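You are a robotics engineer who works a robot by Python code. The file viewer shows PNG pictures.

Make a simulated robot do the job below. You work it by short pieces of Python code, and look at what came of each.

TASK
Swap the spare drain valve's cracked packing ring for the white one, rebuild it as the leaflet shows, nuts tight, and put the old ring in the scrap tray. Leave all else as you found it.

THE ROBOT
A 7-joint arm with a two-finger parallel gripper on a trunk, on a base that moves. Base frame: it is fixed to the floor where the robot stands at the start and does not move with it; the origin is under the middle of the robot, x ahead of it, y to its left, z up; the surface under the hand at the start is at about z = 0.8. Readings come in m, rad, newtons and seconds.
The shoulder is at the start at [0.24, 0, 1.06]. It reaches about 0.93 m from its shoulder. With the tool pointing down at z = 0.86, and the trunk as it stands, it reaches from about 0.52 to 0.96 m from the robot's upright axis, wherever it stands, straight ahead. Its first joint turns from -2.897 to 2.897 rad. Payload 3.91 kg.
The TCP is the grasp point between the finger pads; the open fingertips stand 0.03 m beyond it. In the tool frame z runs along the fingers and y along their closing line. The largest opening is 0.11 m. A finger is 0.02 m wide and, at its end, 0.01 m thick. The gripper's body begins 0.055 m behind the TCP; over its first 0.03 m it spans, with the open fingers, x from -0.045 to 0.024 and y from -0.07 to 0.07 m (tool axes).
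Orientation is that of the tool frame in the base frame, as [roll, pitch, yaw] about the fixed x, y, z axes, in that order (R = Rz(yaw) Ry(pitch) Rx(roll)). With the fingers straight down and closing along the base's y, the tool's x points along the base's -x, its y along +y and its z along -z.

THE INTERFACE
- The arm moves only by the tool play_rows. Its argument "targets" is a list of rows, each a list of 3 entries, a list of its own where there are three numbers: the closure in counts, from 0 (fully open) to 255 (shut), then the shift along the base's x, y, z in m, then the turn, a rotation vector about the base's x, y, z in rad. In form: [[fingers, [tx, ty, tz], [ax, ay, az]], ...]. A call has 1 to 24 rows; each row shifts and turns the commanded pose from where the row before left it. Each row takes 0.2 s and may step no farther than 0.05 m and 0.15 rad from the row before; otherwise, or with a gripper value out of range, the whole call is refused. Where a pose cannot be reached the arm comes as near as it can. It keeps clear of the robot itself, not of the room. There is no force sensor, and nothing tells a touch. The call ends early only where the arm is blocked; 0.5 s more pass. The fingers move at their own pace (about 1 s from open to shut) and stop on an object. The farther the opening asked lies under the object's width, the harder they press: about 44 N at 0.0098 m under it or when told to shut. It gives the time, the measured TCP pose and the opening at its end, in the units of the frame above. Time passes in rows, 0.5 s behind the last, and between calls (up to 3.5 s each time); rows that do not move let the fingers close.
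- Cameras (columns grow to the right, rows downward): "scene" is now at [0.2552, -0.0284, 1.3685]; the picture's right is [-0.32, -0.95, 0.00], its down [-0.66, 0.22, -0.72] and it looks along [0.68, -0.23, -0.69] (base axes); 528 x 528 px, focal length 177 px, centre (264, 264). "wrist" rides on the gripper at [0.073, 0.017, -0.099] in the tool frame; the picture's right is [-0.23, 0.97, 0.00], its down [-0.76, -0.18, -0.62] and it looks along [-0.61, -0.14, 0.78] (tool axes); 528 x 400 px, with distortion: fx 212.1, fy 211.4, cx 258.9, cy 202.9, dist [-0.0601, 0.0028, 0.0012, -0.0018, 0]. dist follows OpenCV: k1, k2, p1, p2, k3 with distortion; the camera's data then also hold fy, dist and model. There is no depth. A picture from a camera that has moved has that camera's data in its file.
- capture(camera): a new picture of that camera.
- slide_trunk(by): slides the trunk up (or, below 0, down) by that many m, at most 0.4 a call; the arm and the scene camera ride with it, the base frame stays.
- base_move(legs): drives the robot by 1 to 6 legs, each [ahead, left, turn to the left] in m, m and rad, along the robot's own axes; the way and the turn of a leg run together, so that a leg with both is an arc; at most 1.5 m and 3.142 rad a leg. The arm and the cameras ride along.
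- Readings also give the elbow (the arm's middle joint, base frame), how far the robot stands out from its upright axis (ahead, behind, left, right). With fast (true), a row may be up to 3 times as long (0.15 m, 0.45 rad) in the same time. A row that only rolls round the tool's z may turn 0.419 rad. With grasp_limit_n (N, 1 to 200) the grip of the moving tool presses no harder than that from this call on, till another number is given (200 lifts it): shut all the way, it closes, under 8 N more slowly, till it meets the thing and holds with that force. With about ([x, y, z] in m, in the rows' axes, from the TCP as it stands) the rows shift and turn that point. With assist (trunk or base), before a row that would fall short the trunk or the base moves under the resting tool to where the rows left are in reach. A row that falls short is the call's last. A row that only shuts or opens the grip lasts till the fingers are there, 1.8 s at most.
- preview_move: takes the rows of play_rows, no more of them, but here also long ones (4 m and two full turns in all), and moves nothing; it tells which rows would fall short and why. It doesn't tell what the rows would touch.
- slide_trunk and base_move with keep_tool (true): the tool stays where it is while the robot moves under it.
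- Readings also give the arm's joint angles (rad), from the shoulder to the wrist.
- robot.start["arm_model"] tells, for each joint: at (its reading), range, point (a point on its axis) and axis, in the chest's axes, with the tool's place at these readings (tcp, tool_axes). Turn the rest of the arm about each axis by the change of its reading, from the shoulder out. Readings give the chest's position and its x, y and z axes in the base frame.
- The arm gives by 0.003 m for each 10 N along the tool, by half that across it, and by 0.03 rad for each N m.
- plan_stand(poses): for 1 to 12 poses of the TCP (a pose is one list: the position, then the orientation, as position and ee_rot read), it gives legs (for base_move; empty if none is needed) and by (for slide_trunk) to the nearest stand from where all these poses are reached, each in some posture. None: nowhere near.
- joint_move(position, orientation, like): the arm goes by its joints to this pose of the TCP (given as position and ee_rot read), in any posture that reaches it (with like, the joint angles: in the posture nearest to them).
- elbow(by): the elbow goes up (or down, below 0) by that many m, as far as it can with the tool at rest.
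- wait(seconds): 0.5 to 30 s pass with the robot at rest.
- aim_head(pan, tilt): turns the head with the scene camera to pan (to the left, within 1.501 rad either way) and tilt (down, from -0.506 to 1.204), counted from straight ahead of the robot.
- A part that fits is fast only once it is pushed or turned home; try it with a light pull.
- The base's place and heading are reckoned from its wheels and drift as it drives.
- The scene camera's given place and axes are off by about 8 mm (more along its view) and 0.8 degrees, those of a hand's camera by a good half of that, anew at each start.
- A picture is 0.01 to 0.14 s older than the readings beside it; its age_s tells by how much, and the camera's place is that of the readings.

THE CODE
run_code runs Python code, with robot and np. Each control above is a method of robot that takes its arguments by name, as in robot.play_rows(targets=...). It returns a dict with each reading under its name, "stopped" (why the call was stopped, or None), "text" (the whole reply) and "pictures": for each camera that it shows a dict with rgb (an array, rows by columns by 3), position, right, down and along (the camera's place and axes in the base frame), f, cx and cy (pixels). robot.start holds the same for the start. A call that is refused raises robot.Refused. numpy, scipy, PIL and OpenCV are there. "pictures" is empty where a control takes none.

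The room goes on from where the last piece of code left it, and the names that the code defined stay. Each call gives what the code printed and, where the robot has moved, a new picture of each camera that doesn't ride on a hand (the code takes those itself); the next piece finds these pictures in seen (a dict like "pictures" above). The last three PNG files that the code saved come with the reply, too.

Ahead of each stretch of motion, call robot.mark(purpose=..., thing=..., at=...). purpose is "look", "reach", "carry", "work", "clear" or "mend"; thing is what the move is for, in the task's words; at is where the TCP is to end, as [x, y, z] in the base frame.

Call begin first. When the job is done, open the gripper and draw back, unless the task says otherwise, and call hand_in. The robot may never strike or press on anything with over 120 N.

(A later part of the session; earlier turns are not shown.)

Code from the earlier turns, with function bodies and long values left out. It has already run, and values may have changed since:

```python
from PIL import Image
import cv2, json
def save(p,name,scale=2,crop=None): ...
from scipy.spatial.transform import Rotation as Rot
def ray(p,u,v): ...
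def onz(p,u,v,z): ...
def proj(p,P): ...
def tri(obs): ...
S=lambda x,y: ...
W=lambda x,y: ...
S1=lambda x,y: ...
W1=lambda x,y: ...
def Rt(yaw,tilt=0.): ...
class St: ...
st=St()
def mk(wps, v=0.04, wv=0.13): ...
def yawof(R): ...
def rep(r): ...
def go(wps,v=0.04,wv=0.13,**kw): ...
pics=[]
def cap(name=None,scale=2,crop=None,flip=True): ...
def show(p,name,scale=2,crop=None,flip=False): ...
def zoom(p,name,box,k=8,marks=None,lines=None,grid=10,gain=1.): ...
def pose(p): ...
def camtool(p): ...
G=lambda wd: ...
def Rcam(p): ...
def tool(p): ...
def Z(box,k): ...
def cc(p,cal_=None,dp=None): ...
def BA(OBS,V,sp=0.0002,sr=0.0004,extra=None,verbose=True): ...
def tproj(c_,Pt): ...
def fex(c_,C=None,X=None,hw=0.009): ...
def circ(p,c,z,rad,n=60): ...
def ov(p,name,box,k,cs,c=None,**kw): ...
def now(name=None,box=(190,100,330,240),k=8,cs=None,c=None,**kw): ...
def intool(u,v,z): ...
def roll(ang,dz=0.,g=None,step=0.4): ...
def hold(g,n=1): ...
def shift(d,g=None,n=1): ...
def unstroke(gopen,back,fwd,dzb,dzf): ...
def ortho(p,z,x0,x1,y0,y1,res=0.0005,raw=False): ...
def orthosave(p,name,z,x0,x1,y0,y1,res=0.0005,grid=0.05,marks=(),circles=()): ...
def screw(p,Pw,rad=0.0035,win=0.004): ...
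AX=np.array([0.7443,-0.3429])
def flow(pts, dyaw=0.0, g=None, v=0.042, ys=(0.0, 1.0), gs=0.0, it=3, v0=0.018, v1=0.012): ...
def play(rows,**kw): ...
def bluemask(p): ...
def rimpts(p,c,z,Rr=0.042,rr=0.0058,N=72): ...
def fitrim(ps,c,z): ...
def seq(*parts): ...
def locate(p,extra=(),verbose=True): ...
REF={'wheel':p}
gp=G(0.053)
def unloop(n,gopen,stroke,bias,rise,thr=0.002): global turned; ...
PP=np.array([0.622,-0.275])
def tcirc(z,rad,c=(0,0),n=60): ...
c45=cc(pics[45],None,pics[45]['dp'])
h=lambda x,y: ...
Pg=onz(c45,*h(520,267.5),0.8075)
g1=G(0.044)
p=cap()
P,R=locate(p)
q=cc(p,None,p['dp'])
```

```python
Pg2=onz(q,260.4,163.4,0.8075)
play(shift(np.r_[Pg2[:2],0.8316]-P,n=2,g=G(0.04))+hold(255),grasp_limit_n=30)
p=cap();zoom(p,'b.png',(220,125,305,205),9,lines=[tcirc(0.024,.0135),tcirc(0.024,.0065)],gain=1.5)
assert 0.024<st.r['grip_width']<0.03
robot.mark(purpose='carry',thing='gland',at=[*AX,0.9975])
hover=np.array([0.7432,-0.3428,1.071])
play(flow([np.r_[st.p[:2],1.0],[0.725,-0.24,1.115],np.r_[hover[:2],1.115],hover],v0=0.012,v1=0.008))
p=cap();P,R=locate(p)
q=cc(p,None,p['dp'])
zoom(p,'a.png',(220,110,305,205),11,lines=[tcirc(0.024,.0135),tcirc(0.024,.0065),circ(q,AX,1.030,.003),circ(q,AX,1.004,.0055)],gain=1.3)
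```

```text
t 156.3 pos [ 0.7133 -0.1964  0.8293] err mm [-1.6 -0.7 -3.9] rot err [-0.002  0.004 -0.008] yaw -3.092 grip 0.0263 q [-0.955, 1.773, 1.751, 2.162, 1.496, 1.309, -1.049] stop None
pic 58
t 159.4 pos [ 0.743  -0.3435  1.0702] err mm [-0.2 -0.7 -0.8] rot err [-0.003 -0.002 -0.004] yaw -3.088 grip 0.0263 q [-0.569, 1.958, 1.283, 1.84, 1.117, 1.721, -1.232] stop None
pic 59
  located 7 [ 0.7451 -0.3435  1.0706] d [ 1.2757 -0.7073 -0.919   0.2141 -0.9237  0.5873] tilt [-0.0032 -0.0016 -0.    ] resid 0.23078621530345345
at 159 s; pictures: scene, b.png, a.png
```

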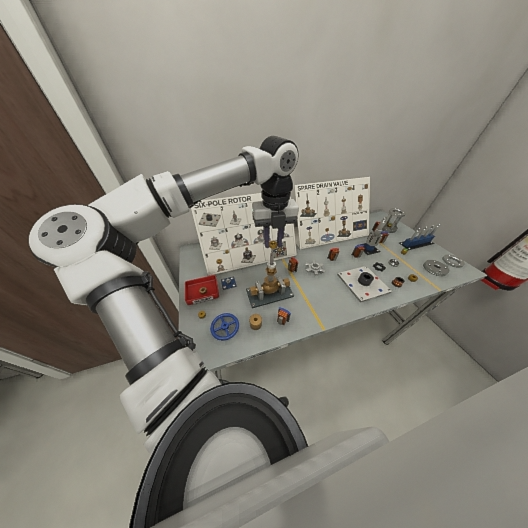

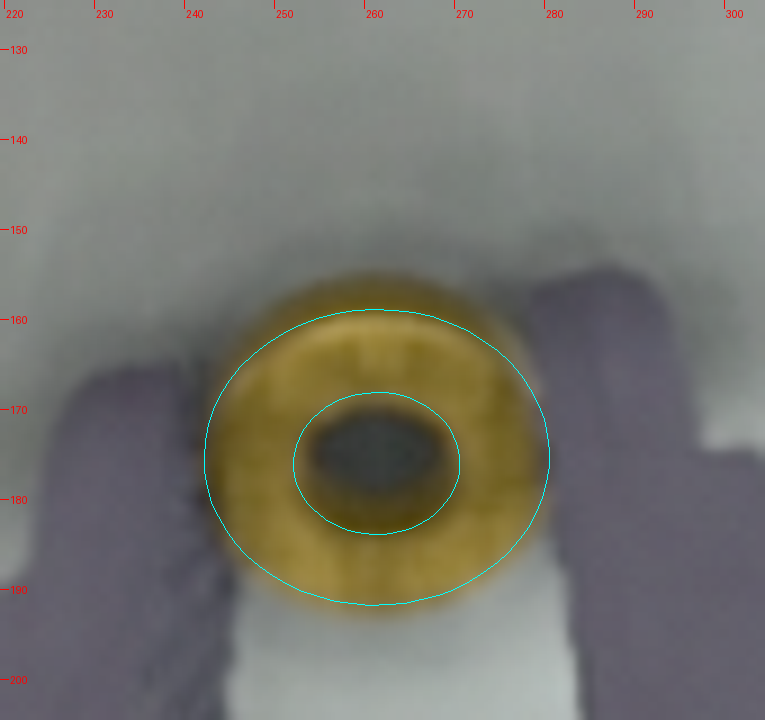

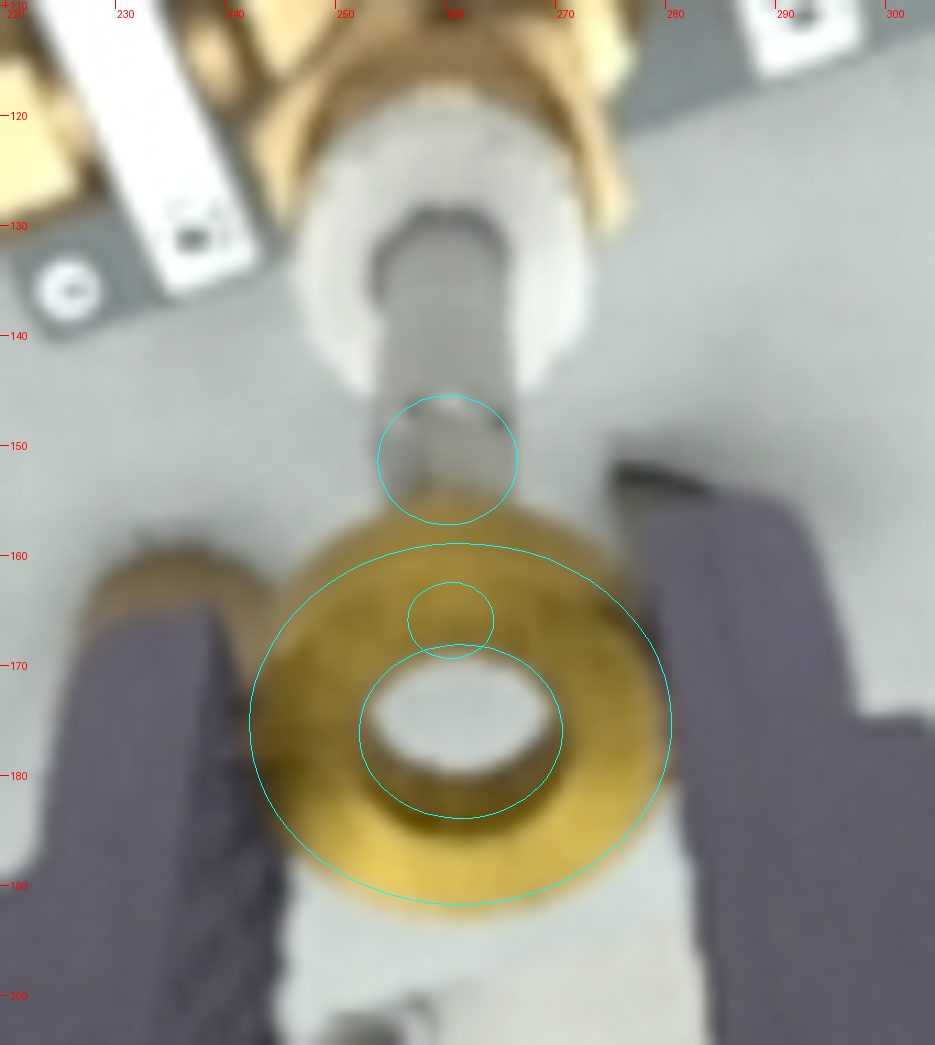

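```python
play(shift(np.r_[AX,1.053]-P+[0.0003,0,0],n=2))
p=cap();P,R=locate(p)
q=cc(p,None,p['dp'])
zoom(p,'a.png',(230,140,295,205),14,lines=[tcirc(0.0225,.0065),circ(q,AX,1.030,.003)],gain=1.3)
```

```text
t 160.3 pos [ 0.7419 -0.3424  1.051 ] err mm [-0.8 -0.2 -2.4] rot err [-0.003 -0.002 -0.004] yaw -3.088 grip 0.0263 q [-0.578, 1.937, 1.309, 1.871, 1.141, 1.693, -1.241] stop None
pic 60
  located 4 [ 0.7442 -0.3424  1.0518] d [ 1.5343 -0.0316 -1.4163 -0.0738 -0.6095  0.4367] tilt [-0.0036 -0.0019 -0.    ] resid 0.1528793892418321
at 160 s; pictures: scene, a.png
```

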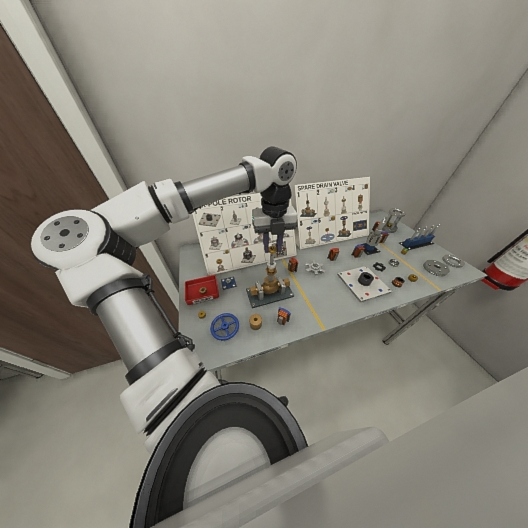

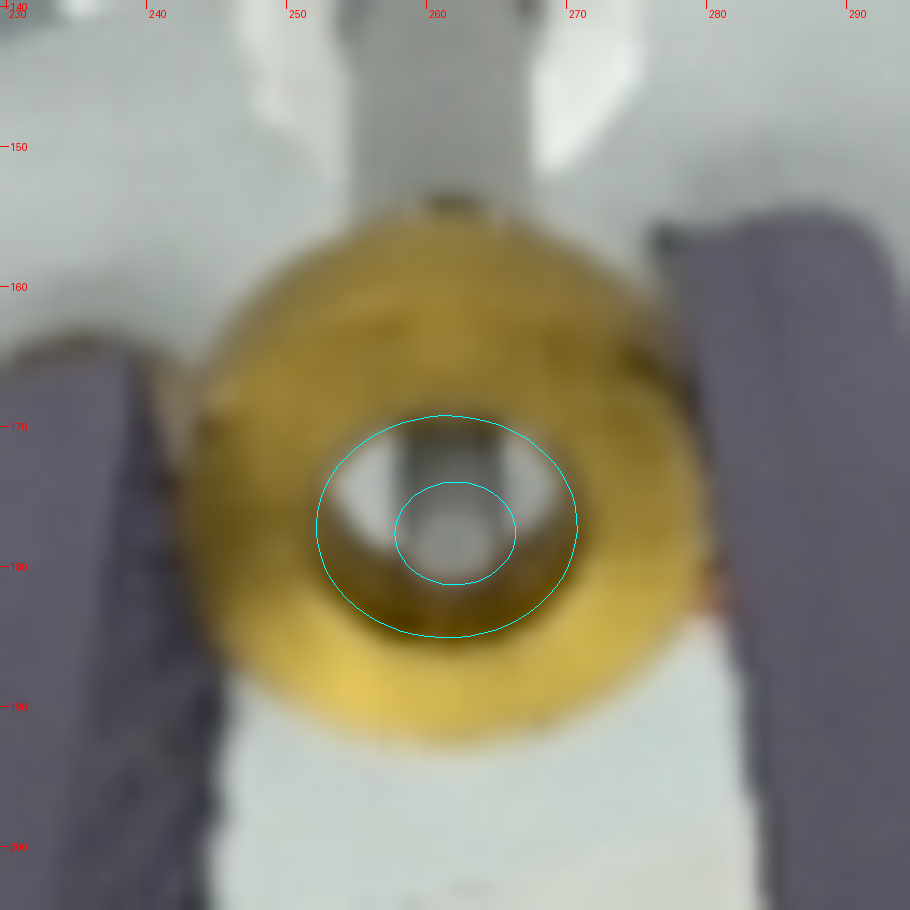

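```python
play(shift([0,-0.0002,-0.022],n=4))
assert st.r['position'][2]-st.p[2]<0.0005
play(flow([[st.p[0],st.p[1],1.0005]],v=0.016,v0=0.014,v1=0.005)+shift([0,0,-0.005],n=2))
p=cap();P,R=locate(p)
zoom(p,'a.png',(220,125,305,225),9,gain=1.3)
```

```text
t 161.3 pos [ 0.7424 -0.3424  1.0294] err mm [-0.3  0.  -2. ] rot err [-0.002 -0.006 -0.004] yaw -3.088 grip 0.0263 q [-0.581, 1.913, 1.344, 1.906, 1.176, 1.656, -1.253] stop None
t 162.6 pos [ 0.7428 -0.3425  0.9969] err mm [ 0.1 -0.1  1.4] rot err [-0.002 -0.006 -0.004] yaw -3.088 grip 0.0263 q [-0.583, 1.876, 1.4, 1.944, 1.227, 1.606, -1.267] stop None
pic 61
  located 4 [ 0.7444 -0.3428  0.9964] d [ 0.5047 -0.9027  0.5878 -0.5232 -0.1235  0.1825] tilt [-0.0035 -0.0067 -0.    ] resid 0.17617341607069648
at 163 s; pictures: scene, a.png
```

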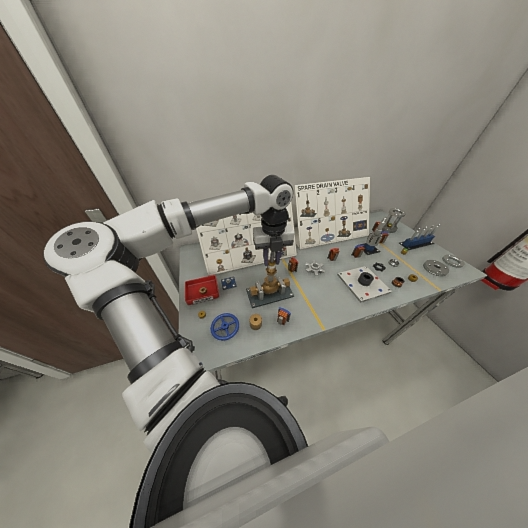

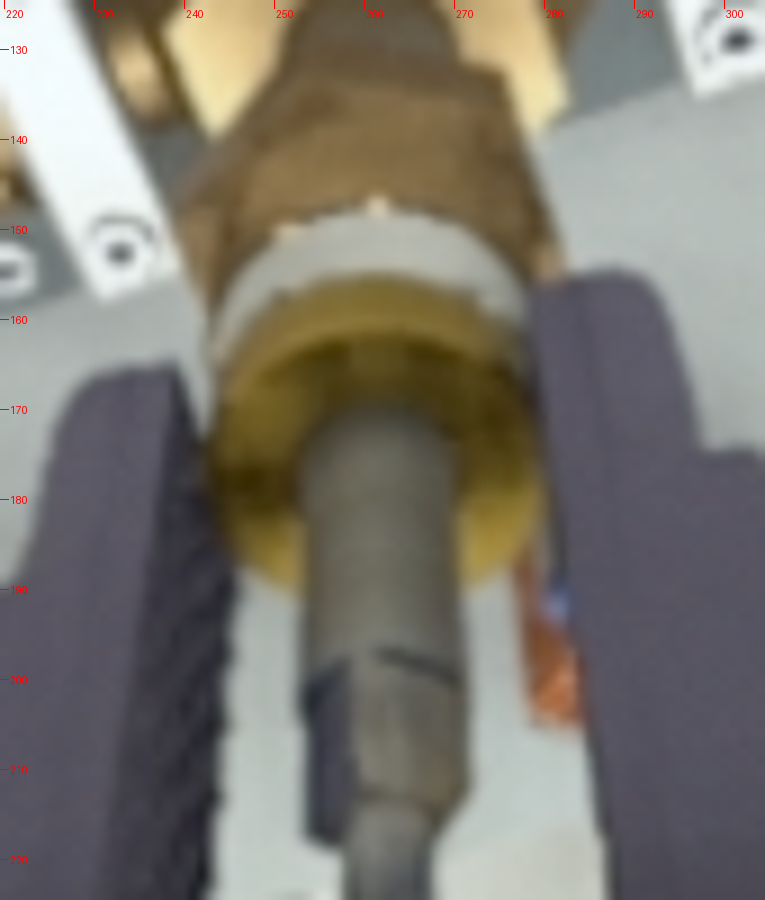

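```python
pt=REF['pnut_table'];locate(pt);qt=cc(pt,None,pt['dp'])
zoom(pt,'b.png',(215,110,310,210),8,lines=[circ(qt,[0.622,-0.274],z,rad) for z,rad in[(0.835,.02),(0.835,.0064),(0.799,.02)]])
robot.mark(purpose='clear',thing='gland',at=[*AX,1.075])
g1=G(0.058)
play(shift([0,0,0.003],g=G(0.044))+hold(G(0.044))+shift([0,0,0.012],g=g1))
robot.mark(purpose='reach',thing='packing nut',at=[*PP,0.84])
play(flow([np.r_[AX,1.12],[0.65,-0.29,1.115],np.r_[PP,1.02],np.r_[PP,0.878]],dyaw=4.2-st.yaw,ys=(0.05,0.65),v0=0.025))
p=cap();P,R=locate(p);q=cc(p,None,p['dp'])
zoom(p,'a.png',(215,110,310,210),10,lines=[circ(q,[0.622,-0.274],z,rad) for z,rad in[(0.835,.02),(0.835,.0064),(0.799,.02)]])
```

```text
located 1 [ 0.6235 -0.2756  0.8836] d [ 1.567   0.7732 -0.0363  0.1025 -0.2597  0.0992] tilt [ 0.0032 -0.0019 -0.    ] resid 0.022356462381281972
t 163.7 pos [ 0.7412 -0.3428  1.0095] err mm [-1.5 -0.4 -1. ] rot err [-0.002  0.003 -0.006] yaw -3.090 grip 0.0581 q [-0.581, 1.892, 1.381, 1.932, 1.201, 1.625, -1.264] stop None
t 166.4 pos [ 0.621  -0.277   0.8768] err mm [-1.  -2.  -1.2] rot err [-0.001 -0.001 -0.007] yaw -2.091 grip 0.0581 q [-0.892, 1.806, 1.583, 2.449, 1.429, 1.382, -2.414] stop None
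pic 62
  located 1 [ 0.6236 -0.2767  0.8768] d [ 2.5227 -0.6686  0.3274 -0.05   -0.2981 -0.064 ] tilt [-0.0008  0.0009 -0.    ] resid 0.024541282936752395
at 166 s; pictures: scene, b.png, a.png
```

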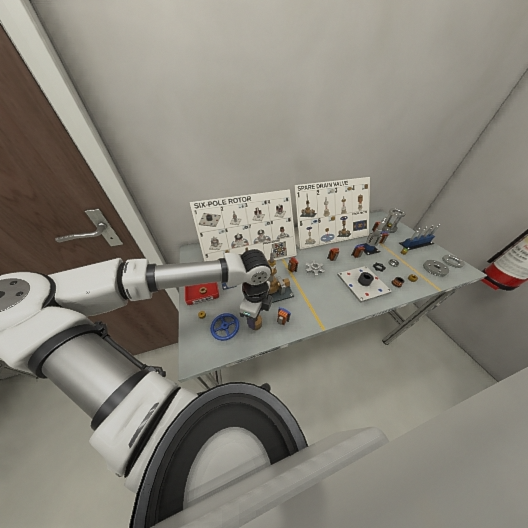

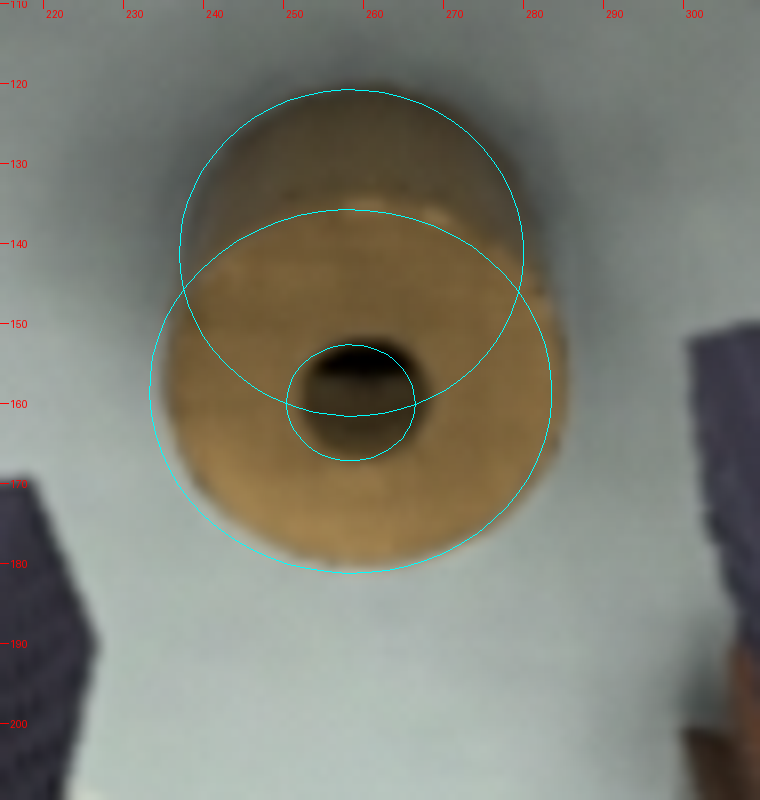

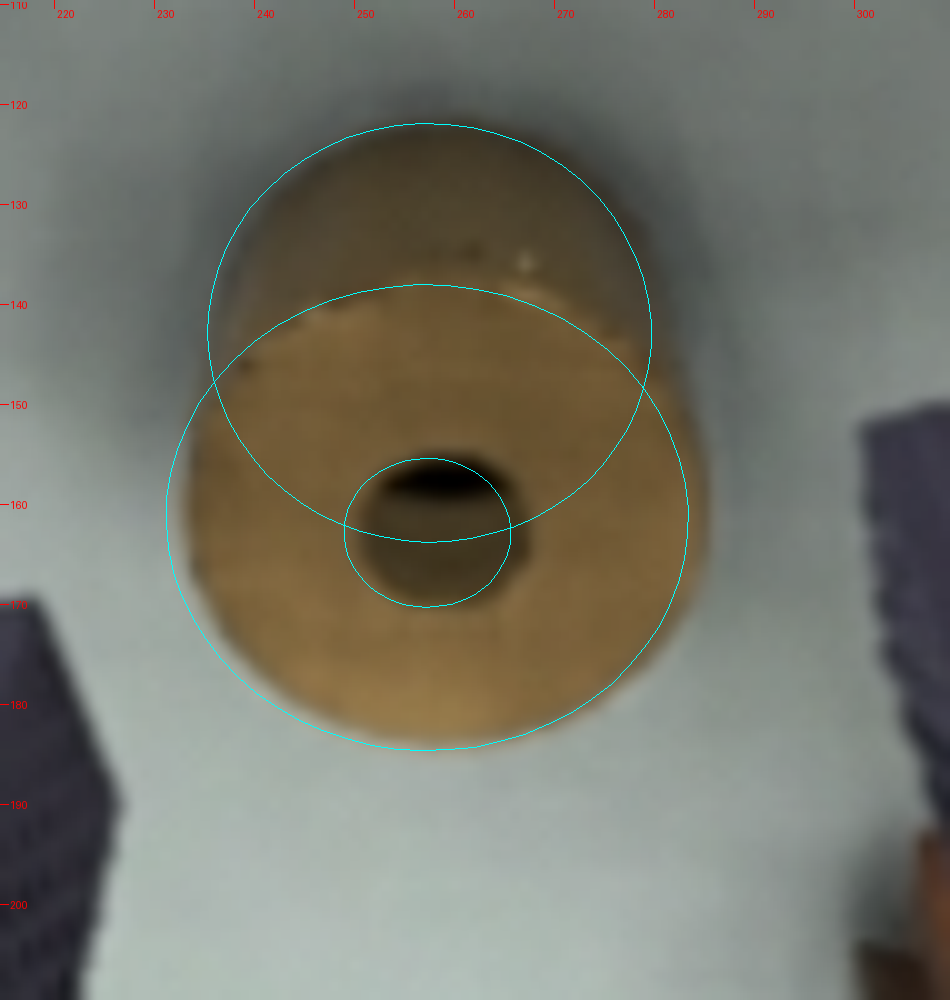

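```python
Pp=onz(q,259.3,162.6,0.835);print(Pp)
play(flow([st.p+np.r_[Pp[:2],0.8408]-P],v0=0.014,v1=0.008,g=G(0.054))+hold(255),grasp_limit_n=200)
p=cap();zoom(p,'b.png',(215,125,310,225),8,lines=[tcirc(0.0055,.02),tcirc(0.0055,.0064)],gain=1.5)
assert 0.038<st.r['grip_width']<0.044
robot.mark(purpose='carry',thing='packing nut',at=[*AX,0.993])
hover=np.array([0.7428,-0.3426,1.083])
play(flow([np.r_[st.p[:2],1.04],[0.66,-0.295,1.13],np.r_[hover[:2],1.13],hover],dyaw=4.72-st.yaw,ys=(0.5,0.95),v0=0.012,v1=0.008))
p=cap();P,R=locate(p)
q=cc(p,None,p['dp'])
zoom(p,'a.png',(215,100,310,225),9,lines=[tcirc(0.0055,.02),tcirc(0.0055,.0064),tcirc(0.0415,.02),circ(q,AX,0.9735,.0135)],gain=1.3)
```

```text
[ 0.6234 -0.2748  0.835 ]
t 168.5 pos [ 0.6209 -0.2729  0.8396] err mm [-0.9  0.2 -2.4] rot err [ 0.002 -0.001 -0.006] yaw -2.090 grip 0.0411 q [-0.878, 1.768, 1.7, 2.454, 1.545, 1.339, -2.429] stop None
pic 63
t 171.6 pos [ 0.7423 -0.3419  1.08  ] err mm [-0.5  0.7 -3. ] rot err [ 0.001 -0.001 -0.004] yaw -1.568 grip 0.0411 q [-0.588, 2.037, 1.312, 1.824, 1.052, 1.681, -2.717] stop None
pic 64
  located 3 [ 0.7433 -0.342   1.0805] d [ 1.373  -0.022  -0.6742  0.0223 -0.8642  1.7801] tilt [0.     0.0008 0.    ] resid 0.23669404054123788
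at 172 s; pictures: scene, b.png, a.png
```

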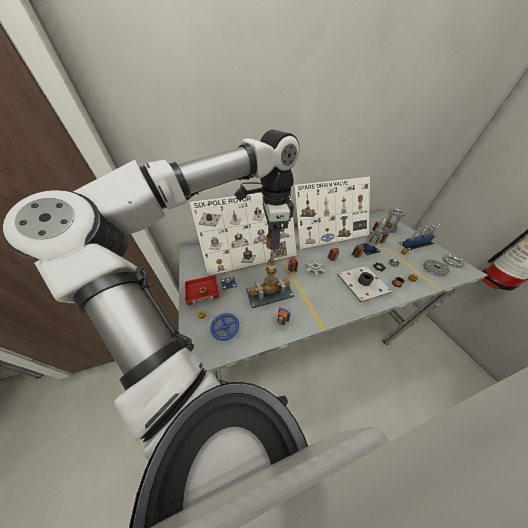

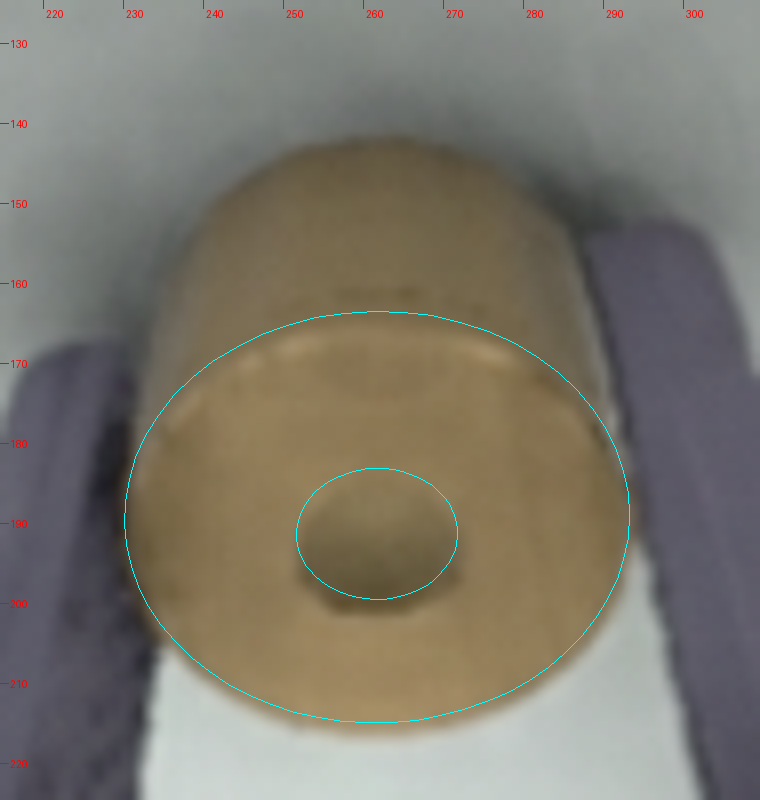

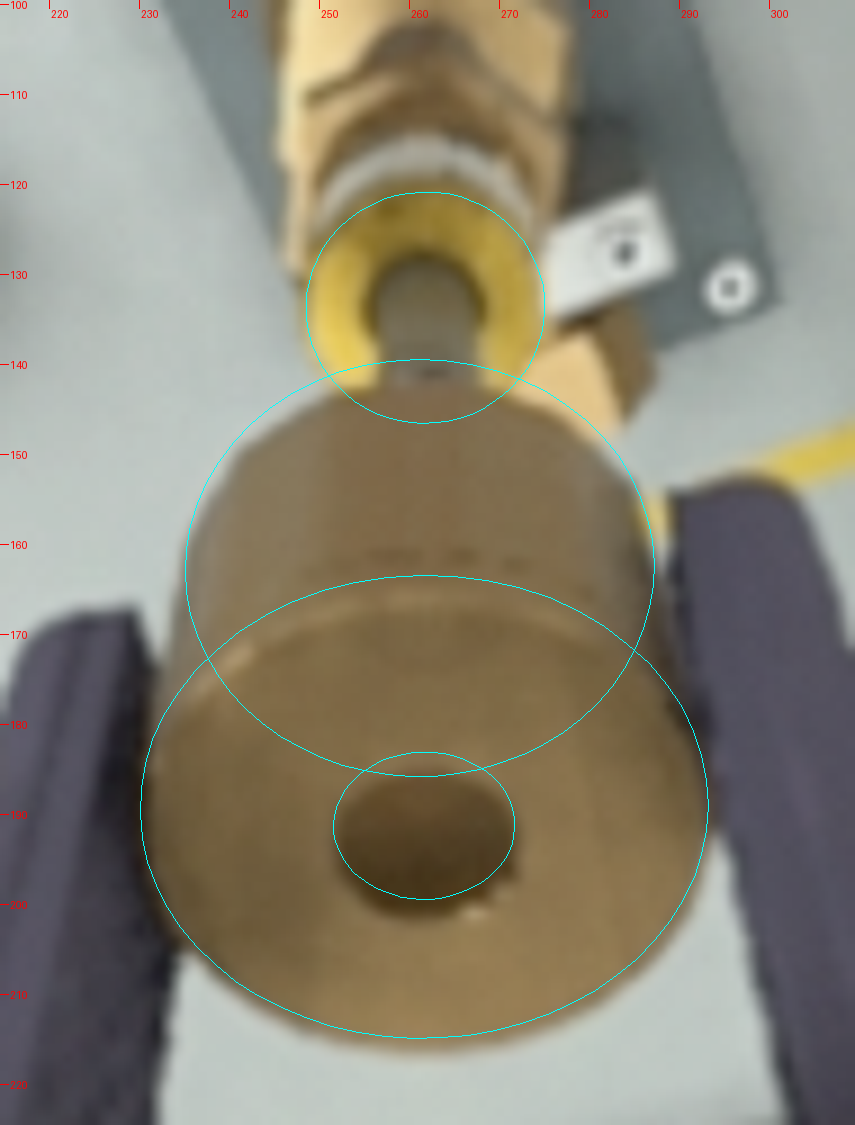

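```python
play(flow([st.p+np.r_[AX+[0,0.0003],1.033]-P],v=0.016,v0=0.014,v1=0.006))
p=cap();P,R=locate(p)
q=cc(p,None,p['dp'])
zoom(p,'a.png',(225,150,300,225),12,lines=[circ(q,AX,1.030,.003)],gain=1.4)
```

```text
t 172.6 pos [ 0.7418 -0.3431  1.0318] err mm [-2.   0.1 -3.7] rot err [ 0.    -0.001 -0.006] yaw -1.570 grip 0.0411 q [-0.59, 1.99, 1.388, 1.897, 1.117, 1.599, -2.744] stop None
pic 65
  located 3 [ 0.7434 -0.3432  1.0324] d [ 1.2136  0.8192 -0.2506  0.3429 -0.7754  0.3046] tilt [-0.0008 -0.0006  0.    ] resid 0.1029998501419982
at 173 s; pictures: scene, a.png
```

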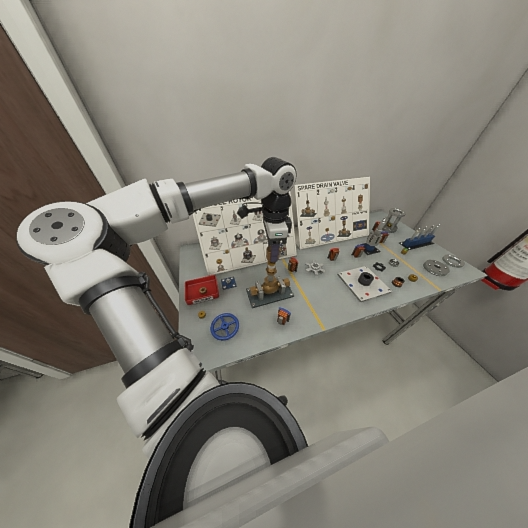

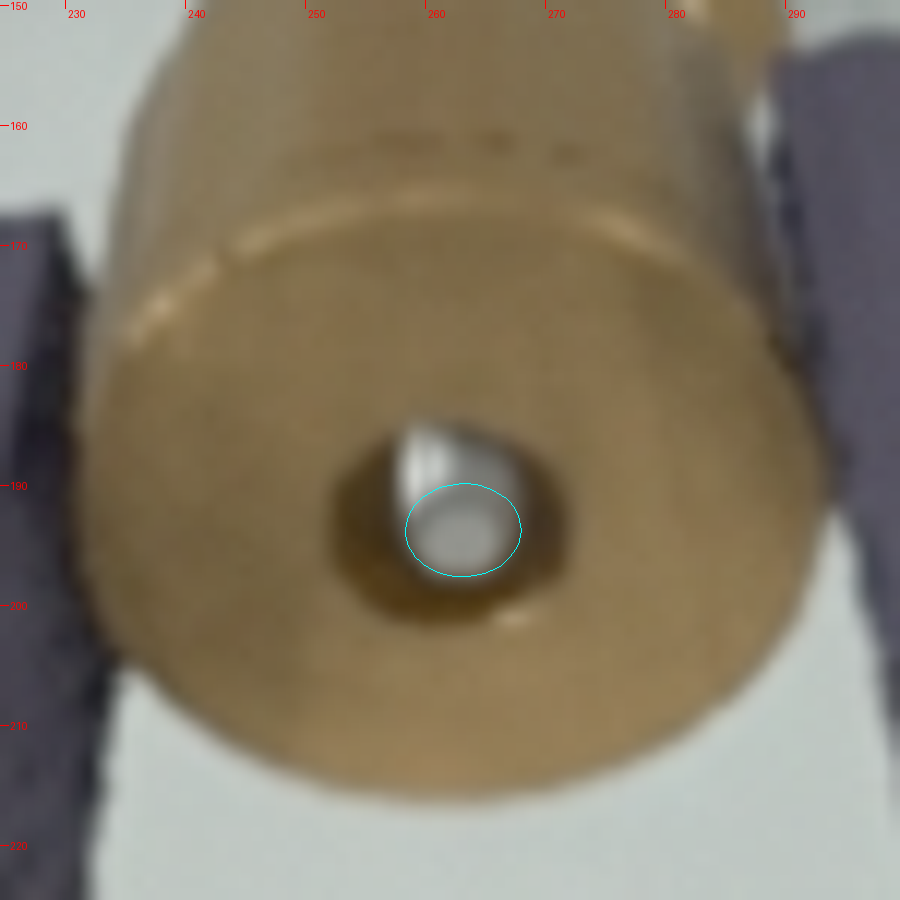

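```python
play(shift([0.0007,0.0002,-0.004])+shift([0,0,-0.025],n=5))
assert st.r['position'][2]-st.p[2]<0.0
play(shift([0,0,0.9905-st.p[2]],n=4))
p=cap();P,R=locate(p)
zoom(p,'a.png',(190,110,330,250),7,gain=1.3)
```

```text
t 174.1 pos [ 0.7433 -0.342   1.004 ] err mm [-1.2  1.  -2.5] rot err [ 0.002 -0.001 -0.006] yaw -1.570 grip 0.0411 q [-0.586, 1.95, 1.428, 1.929, 1.168, 1.567, -2.759] stop None
t 175.1 pos [ 0.7439 -0.342   0.9906] err mm [-0.6  1.   0.1] rot err [ 0.005  0.003 -0.004] yaw -1.568 grip 0.0411 q [-0.585, 1.937, 1.452, 1.941, 1.189, 1.55, -2.765] stop None
pic 66
  located 2 [ 0.7446 -0.3415  0.9915] d [ 0.6633  0.1405 -0.4597  0.2804 -0.3918 -0.119 ] tilt [0.0035 0.0013 0.    ] resid 0.055453050243215785
at 175 s; pictures: scene, a.png
```

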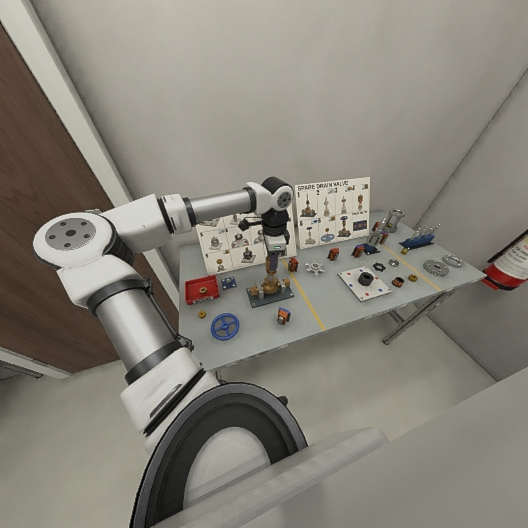

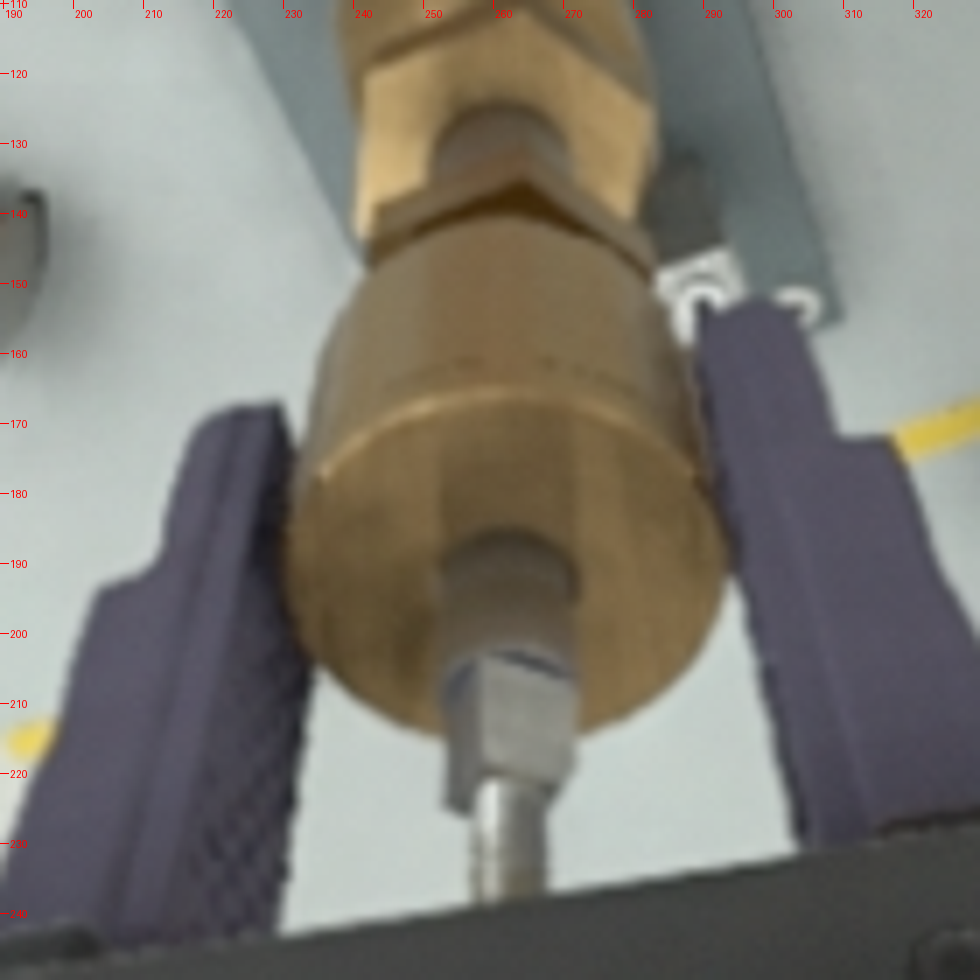

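```python
robot.mark(purpose='work',thing='packing nut',at=[*AX,0.985])
play(roll(-1.2,-0.0003,step=0.2)+roll(-4.45,-0.0011,step=0.41));ton=5.65
p=cap();P,R=locate(p)
zoom(p,'a.png',(190,110,330,250),7,gain=1.3)
```

```text
t 179.0 pos [ 0.7436 -0.3427  0.9902] err mm [-0.9  0.3  1.1] rot err [ 0.004  0.003 -0.008] yaw -0.938 grip 0.0411 q [-0.536, 1.693, 1.299, 1.943, 1.351, 1.78, 2.815] stop None
pic 67
  located 4 [ 0.7436 -0.3417  0.9902] d [ 0.0938  0.1924  0.4027 -0.4938  0.3315  4.0029] tilt [0.0015 0.0027 0.    ] resid 0.2619509077875364
at 179 s; pictures: scene, a.png
```

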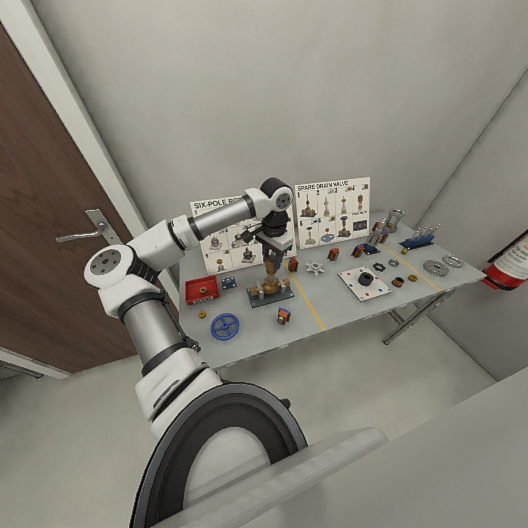

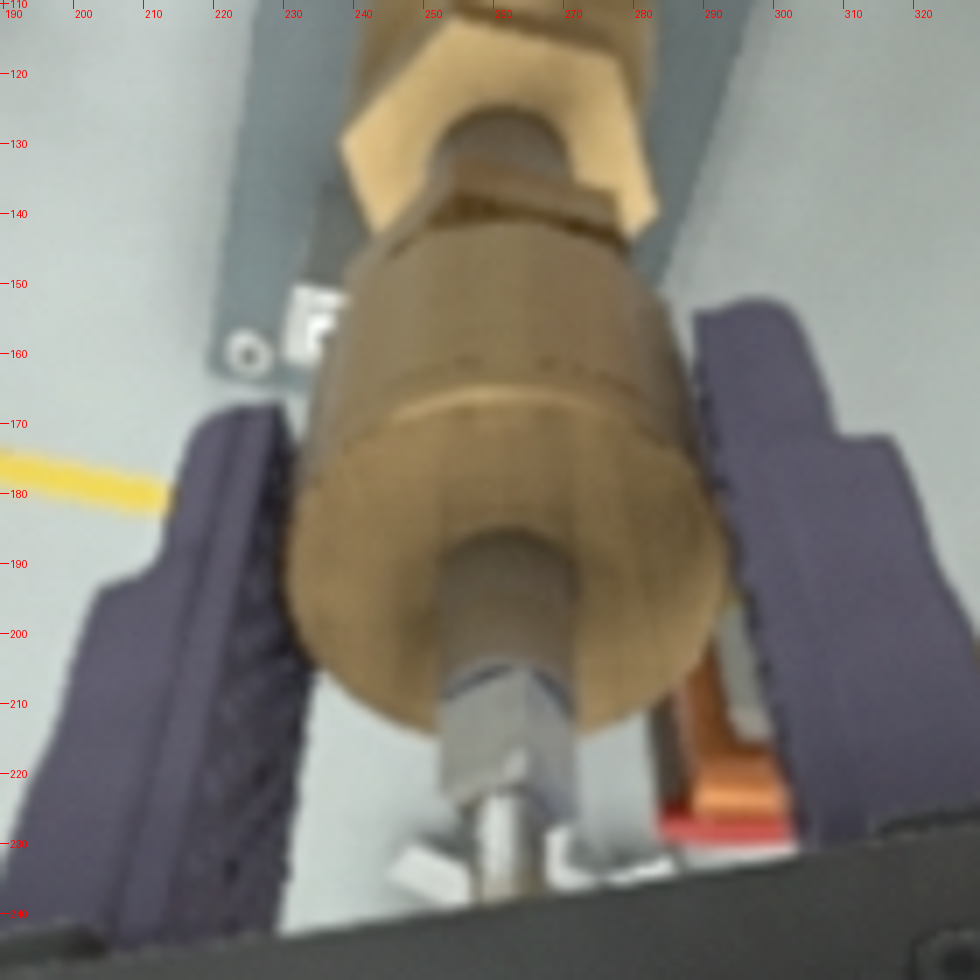

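```python
def yawlag():
    return float((Rot.from_euler('xyz',st.r['ee_rot'])*st.R.inv()).as_rotvec()[2])
def onstroke(gopen,back,fwd,feed,up=0.0,dxy=(0,0)):
    global ton
    play(shift([dxy[0],dxy[1],up],g=gopen)+roll(back,0,g=gopen,step=0.41)+hold(255))
    if fwd:
        play(roll(-fwd,-feed*fwd/(2*np.pi),g=255,step=0.41));ton+=fwd
        print('ton',ton,'yawlag',yawlag())
onstroke(gp,5.65,5.65,0.0015,up=0.003,dxy=(-0.0003,-0.0003))
onstroke(gp,5.65,5.65,0.0015,up=0.0005)
p=cap();P,R=locate(p)
zoom(p,'a.png',(190,110,330,250),7,gain=1.3)
```

```text
t 183.4 pos [ 0.7431 -0.3447  0.9903] err mm [-1.1 -1.4 -1.8] rot err [ 0.    -0.003 -0.006] yaw -1.570 grip 0.041 q [-0.586, 1.937, 1.454, 1.946, 1.189, 1.539, -2.766] stop None
t 186.7 pos [ 0.743  -0.3433  0.9878] err mm [-1.2  0.  -3. ] rot err [-0.001 -0.002 -0.01 ] yaw -0.940 grip 0.041 q [-0.546, 1.73, 1.323, 1.946, 1.332, 1.738, 2.824] stop None
ton 11.3 yawlag -0.009591055710962373
t 191.4 pos [ 0.7432 -0.3439  0.9901] err mm [-1.  -0.6 -1.2] rot err [ 0.    -0.005 -0.004] yaw -1.568 grip 0.0411 q [-0.585, 1.918, 1.447, 1.951, 1.208, 1.552, -2.779] stop None
t 194.7 pos [ 0.7466 -0.3435  0.987 ] err mm [ 2.4 -0.2 -2.9] rot err [ 0.002 -0.003 -0.008] yaw -0.938 grip 0.0411 q [-0.546, 1.724, 1.323, 1.948, 1.337, 1.742, 2.819] stop None
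ton 16.950000000000003 yawlag -0.007592645423150115
pic 68
  located 4 [ 0.7448 -0.3432  0.9876] d [ 0.2746  1.259  -0.3621 -0.4791  0.9533  4.0319] tilt [ 0.0017 -0.0027  0.    ] resid 0.19185693566771533
at 195 s; pictures: scene, a.png
```

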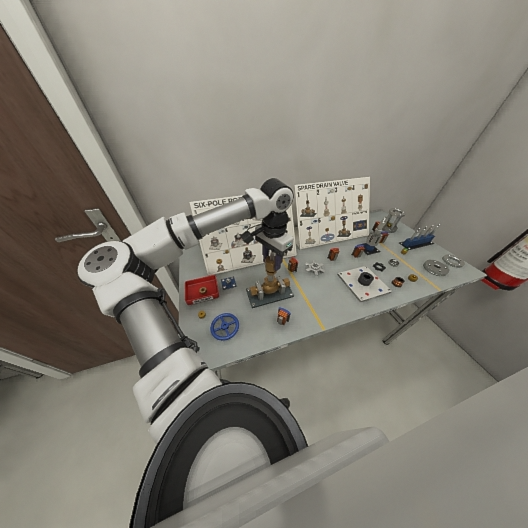

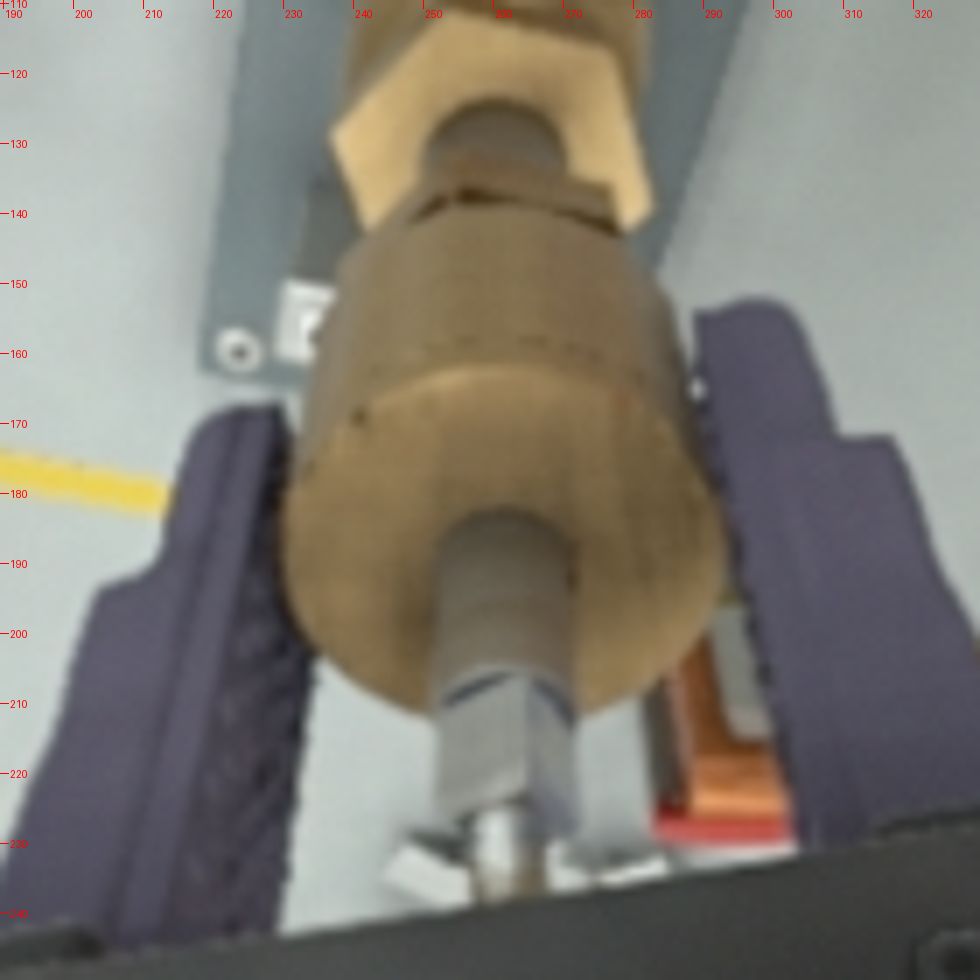

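```python
def tighten(steps,feed,thr=0.006,step=0.3):
    global ton
    for a in steps:
        play(roll(-a,-feed*a/(2*np.pi),g=255,step=step));ton+=a
        L=yawlag();print('ton %.2f lag %.3f'%(ton,L))
        if L>thr: return True
    return False
onstroke(gp,5.65,0,0,up=0.0)
t=tighten([4.0,0.85,0.8],0.0015,step=0.4)
p=cap();P,R=locate(p)
zoom(p,'a.png',(190,110,330,250),7,gain=1.3)
```

```text
t 199.4 pos [ 0.743  -0.3445  0.9878] err mm [-1.2 -1.2 -2.1] rot err [ 0.002  0.002 -0.005] yaw -1.569 grip 0.0416 q [-0.588, 1.965, 1.48, 1.948, 1.171, 1.506, -2.758] stop None
t 201.8 pos [ 0.744  -0.3417  0.9849] err mm [-0.2  1.6 -4. ] rot err [ 0.002 -0.003 -0.006] yaw 0.714 grip 0.0416 q [-0.55, 1.73, 1.328, 1.95, 1.333, 1.735, 1.173] stop None
ton 20.95 lag -0.006
t 202.9 pos [ 0.7437 -0.3432  0.9848] err mm [-0.5  0.1 -3.9] rot err [ 0.    -0.004 -0.006] yaw -0.136 grip 0.0416 q [-0.56, 1.777, 1.361, 1.95, 1.304, 1.682, 2.035] stop None
ton 21.80 lag -0.006
t 204.1 pos [ 0.7444 -0.3428  0.9852] err mm [ 0.2  0.5 -3.4] rot err [-0.003 -0.003 -0.007] yaw -0.937 grip 0.0416 q [-0.545, 1.707, 1.318, 1.95, 1.349, 1.751, 2.815] stop None
ton 22.60 lag -0.007
pic 69
  located 3 [ 0.7447 -0.3432  0.9856] d [ 0.6745  0.1655  0.516  -0.416  -0.2277  1.552 ] tilt [-0.0037 -0.0023 -0.    ] resid 0.12469662038546403
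at 204 s; pictures: scene, a.png
```

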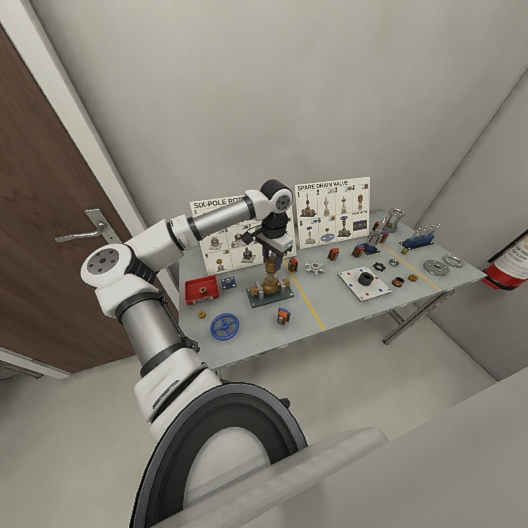

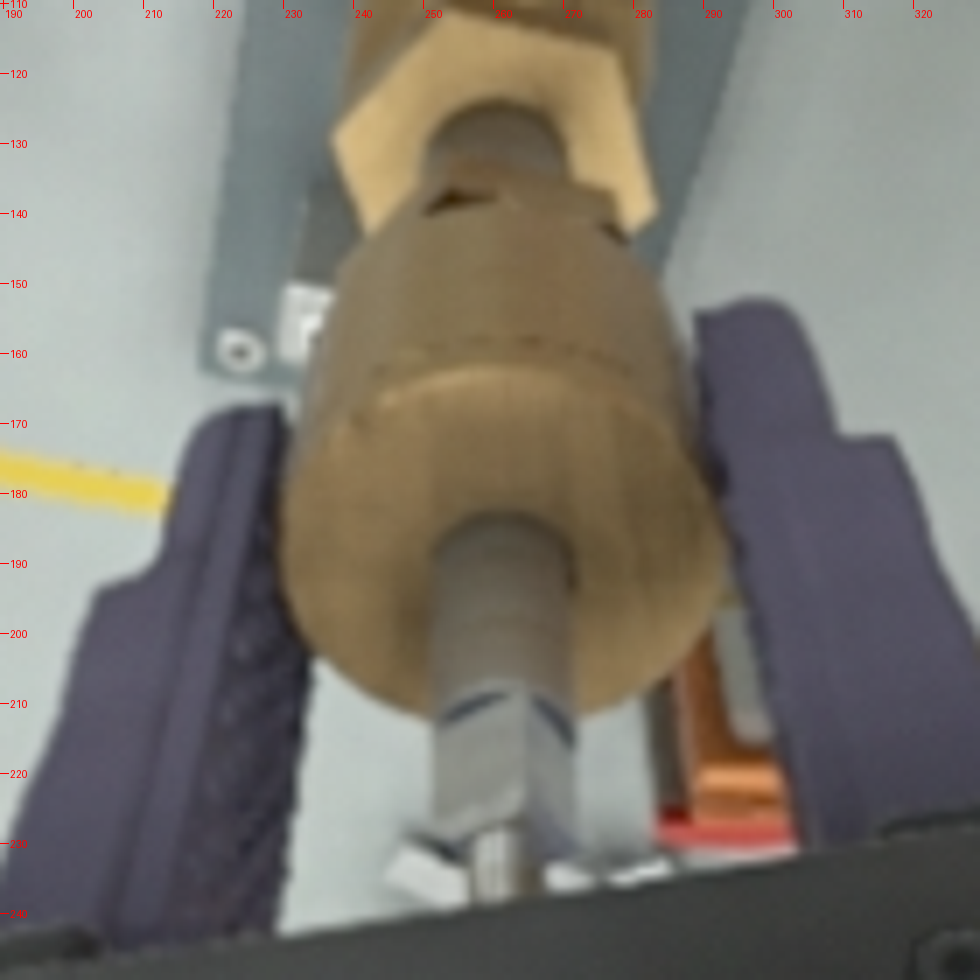

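```python
onstroke(gp,4.4,0,0,up=-0.0005)
print(yawlag());pa=cap()
seqp=[pa]
for a in (0.8,0.6,0.6,0.6):
    t=tighten([a],0.0018,step=0.3);seqp.append(cap())
    if t:break
im=np.hstack([cv2.resize(x['rgb'][125:225,220:305],None,fx=4,fy=4,interpolation=cv2.INTER_CUBIC) for x in seqp]);Image.fromarray(im).save('a.png')
```

```text
t 208.5 pos [ 0.7432 -0.3425  0.988 ] err mm [-1.   0.8 -0.1] rot err [ 0.004  0.    -0.005] yaw -2.819 grip 0.0408 q [-0.579, 1.895, 1.435, 1.944, 1.218, 1.578, -1.529] stop None
-0.005405543816676958
pic 70
t 209.5 pos [ 0.7431 -0.343   0.9878] err mm [-1.1  0.3 -0. ] rot err [ 0.004 -0.001 -0.009] yaw 2.661 grip 0.0408 q [-0.565, 1.815, 1.384, 1.944, 1.276, 1.655, -0.75] stop None
ton 23.40 lag -0.009
pic 71
t 210.4 pos [ 0.7439 -0.3428  0.9861] err mm [-0.3  0.5 -1.6] rot err [ 0.002 -0.004 -0.009] yaw 2.061 grip 0.0408 q [-0.555, 1.763, 1.349, 1.948, 1.311, 1.703, -0.169] stop None
ton 24.00 lag -0.009
pic 72
t 211.1 pos [ 0.7436 -0.3428  0.9859] err mm [-0.6  0.5 -1.6] rot err [ 0.    -0.006 -0.005] yaw 1.465 grip 0.0408 q [-0.555, 1.752, 1.342, 1.95, 1.318, 1.71, 0.424] stop None
ton 24.60 lag -0.005
pic 73
t 211.9 pos [ 0.7414 -0.3426  0.9867] err mm [-2.8  0.7 -0.6] rot err [-0.001 -0.001 -0.002] yaw 0.868 grip 0.0408 q [-0.559, 1.765, 1.349, 1.951, 1.309, 1.698, 1.025] stop None
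ton 25.20 lag -0.002
pic 74
at 212 s; pictures: scene, a.png
```

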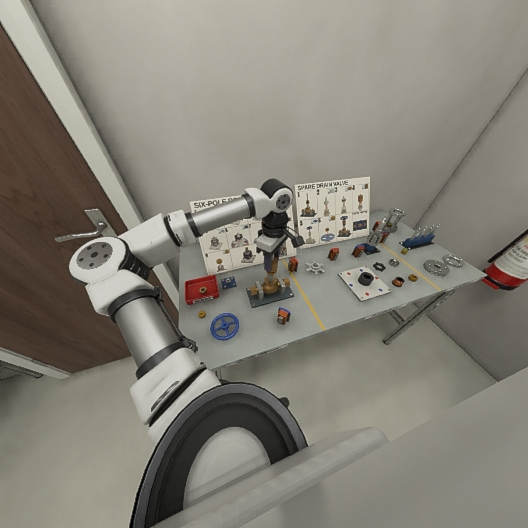

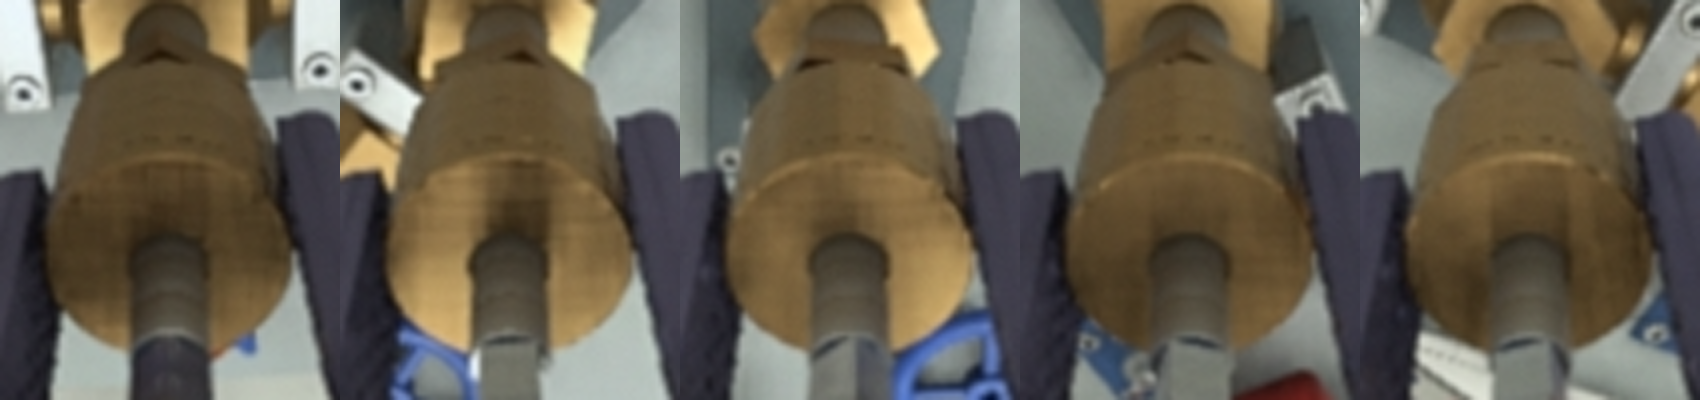

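```python
seqp=[pics[-1]]
for a in (0.3,0.3,0.3,0.3):
    t=tighten([a],0.0015,thr=0.012,step=0.15);seqp.append(cap())
    if t:break
im=np.hstack([cv2.resize(x['rgb'][125:225,220:305],None,fx=4,fy=4,interpolation=cv2.INTER_CUBIC) for x in seqp]);Image.fromarray(im).save('a.png')
```

```text
t 212.7 pos [ 0.7413 -0.3425  0.9867] err mm [-2.9  0.8 -0.5] rot err [-0.002 -0.     0.002] yaw 0.572 grip 0.0408 q [-0.553, 1.738, 1.333, 1.95, 1.325, 1.723, 1.314] stop None
ton 25.50 lag 0.002
pic 75
t 213.4 pos [ 0.7419 -0.3421  0.9866] err mm [-2.3  1.2 -0.6] rot err [-0.003  0.004  0.002] yaw 0.272 grip 0.041 q [-0.559, 1.761, 1.353, 1.948, 1.307, 1.698, 1.623] stop None
ton 25.80 lag 0.002
pic 76
t 214.6 pos [ 0.7442 -0.3422  0.9863] err mm [ 0.   1.1 -0.8] rot err [ 0.002  0.006 -0.002] yaw -0.032 grip 0.041 q [-0.55, 1.735, 1.335, 1.946, 1.325, 1.728, 1.918] stop None
ton 26.10 lag -0.002
pic 77
t 215.4 pos [ 0.7441 -0.3423  0.9861] err mm [-0.1  1.  -0.9] rot err [0.    0.006 0.014] yaw -0.316 grip 0.0414 q [-0.559, 1.77, 1.36, 1.946, 1.304, 1.693, 2.213] stop None
ton 26.40 lag 0.014
pic 78
at 215 s; pictures: scene, a.png
```

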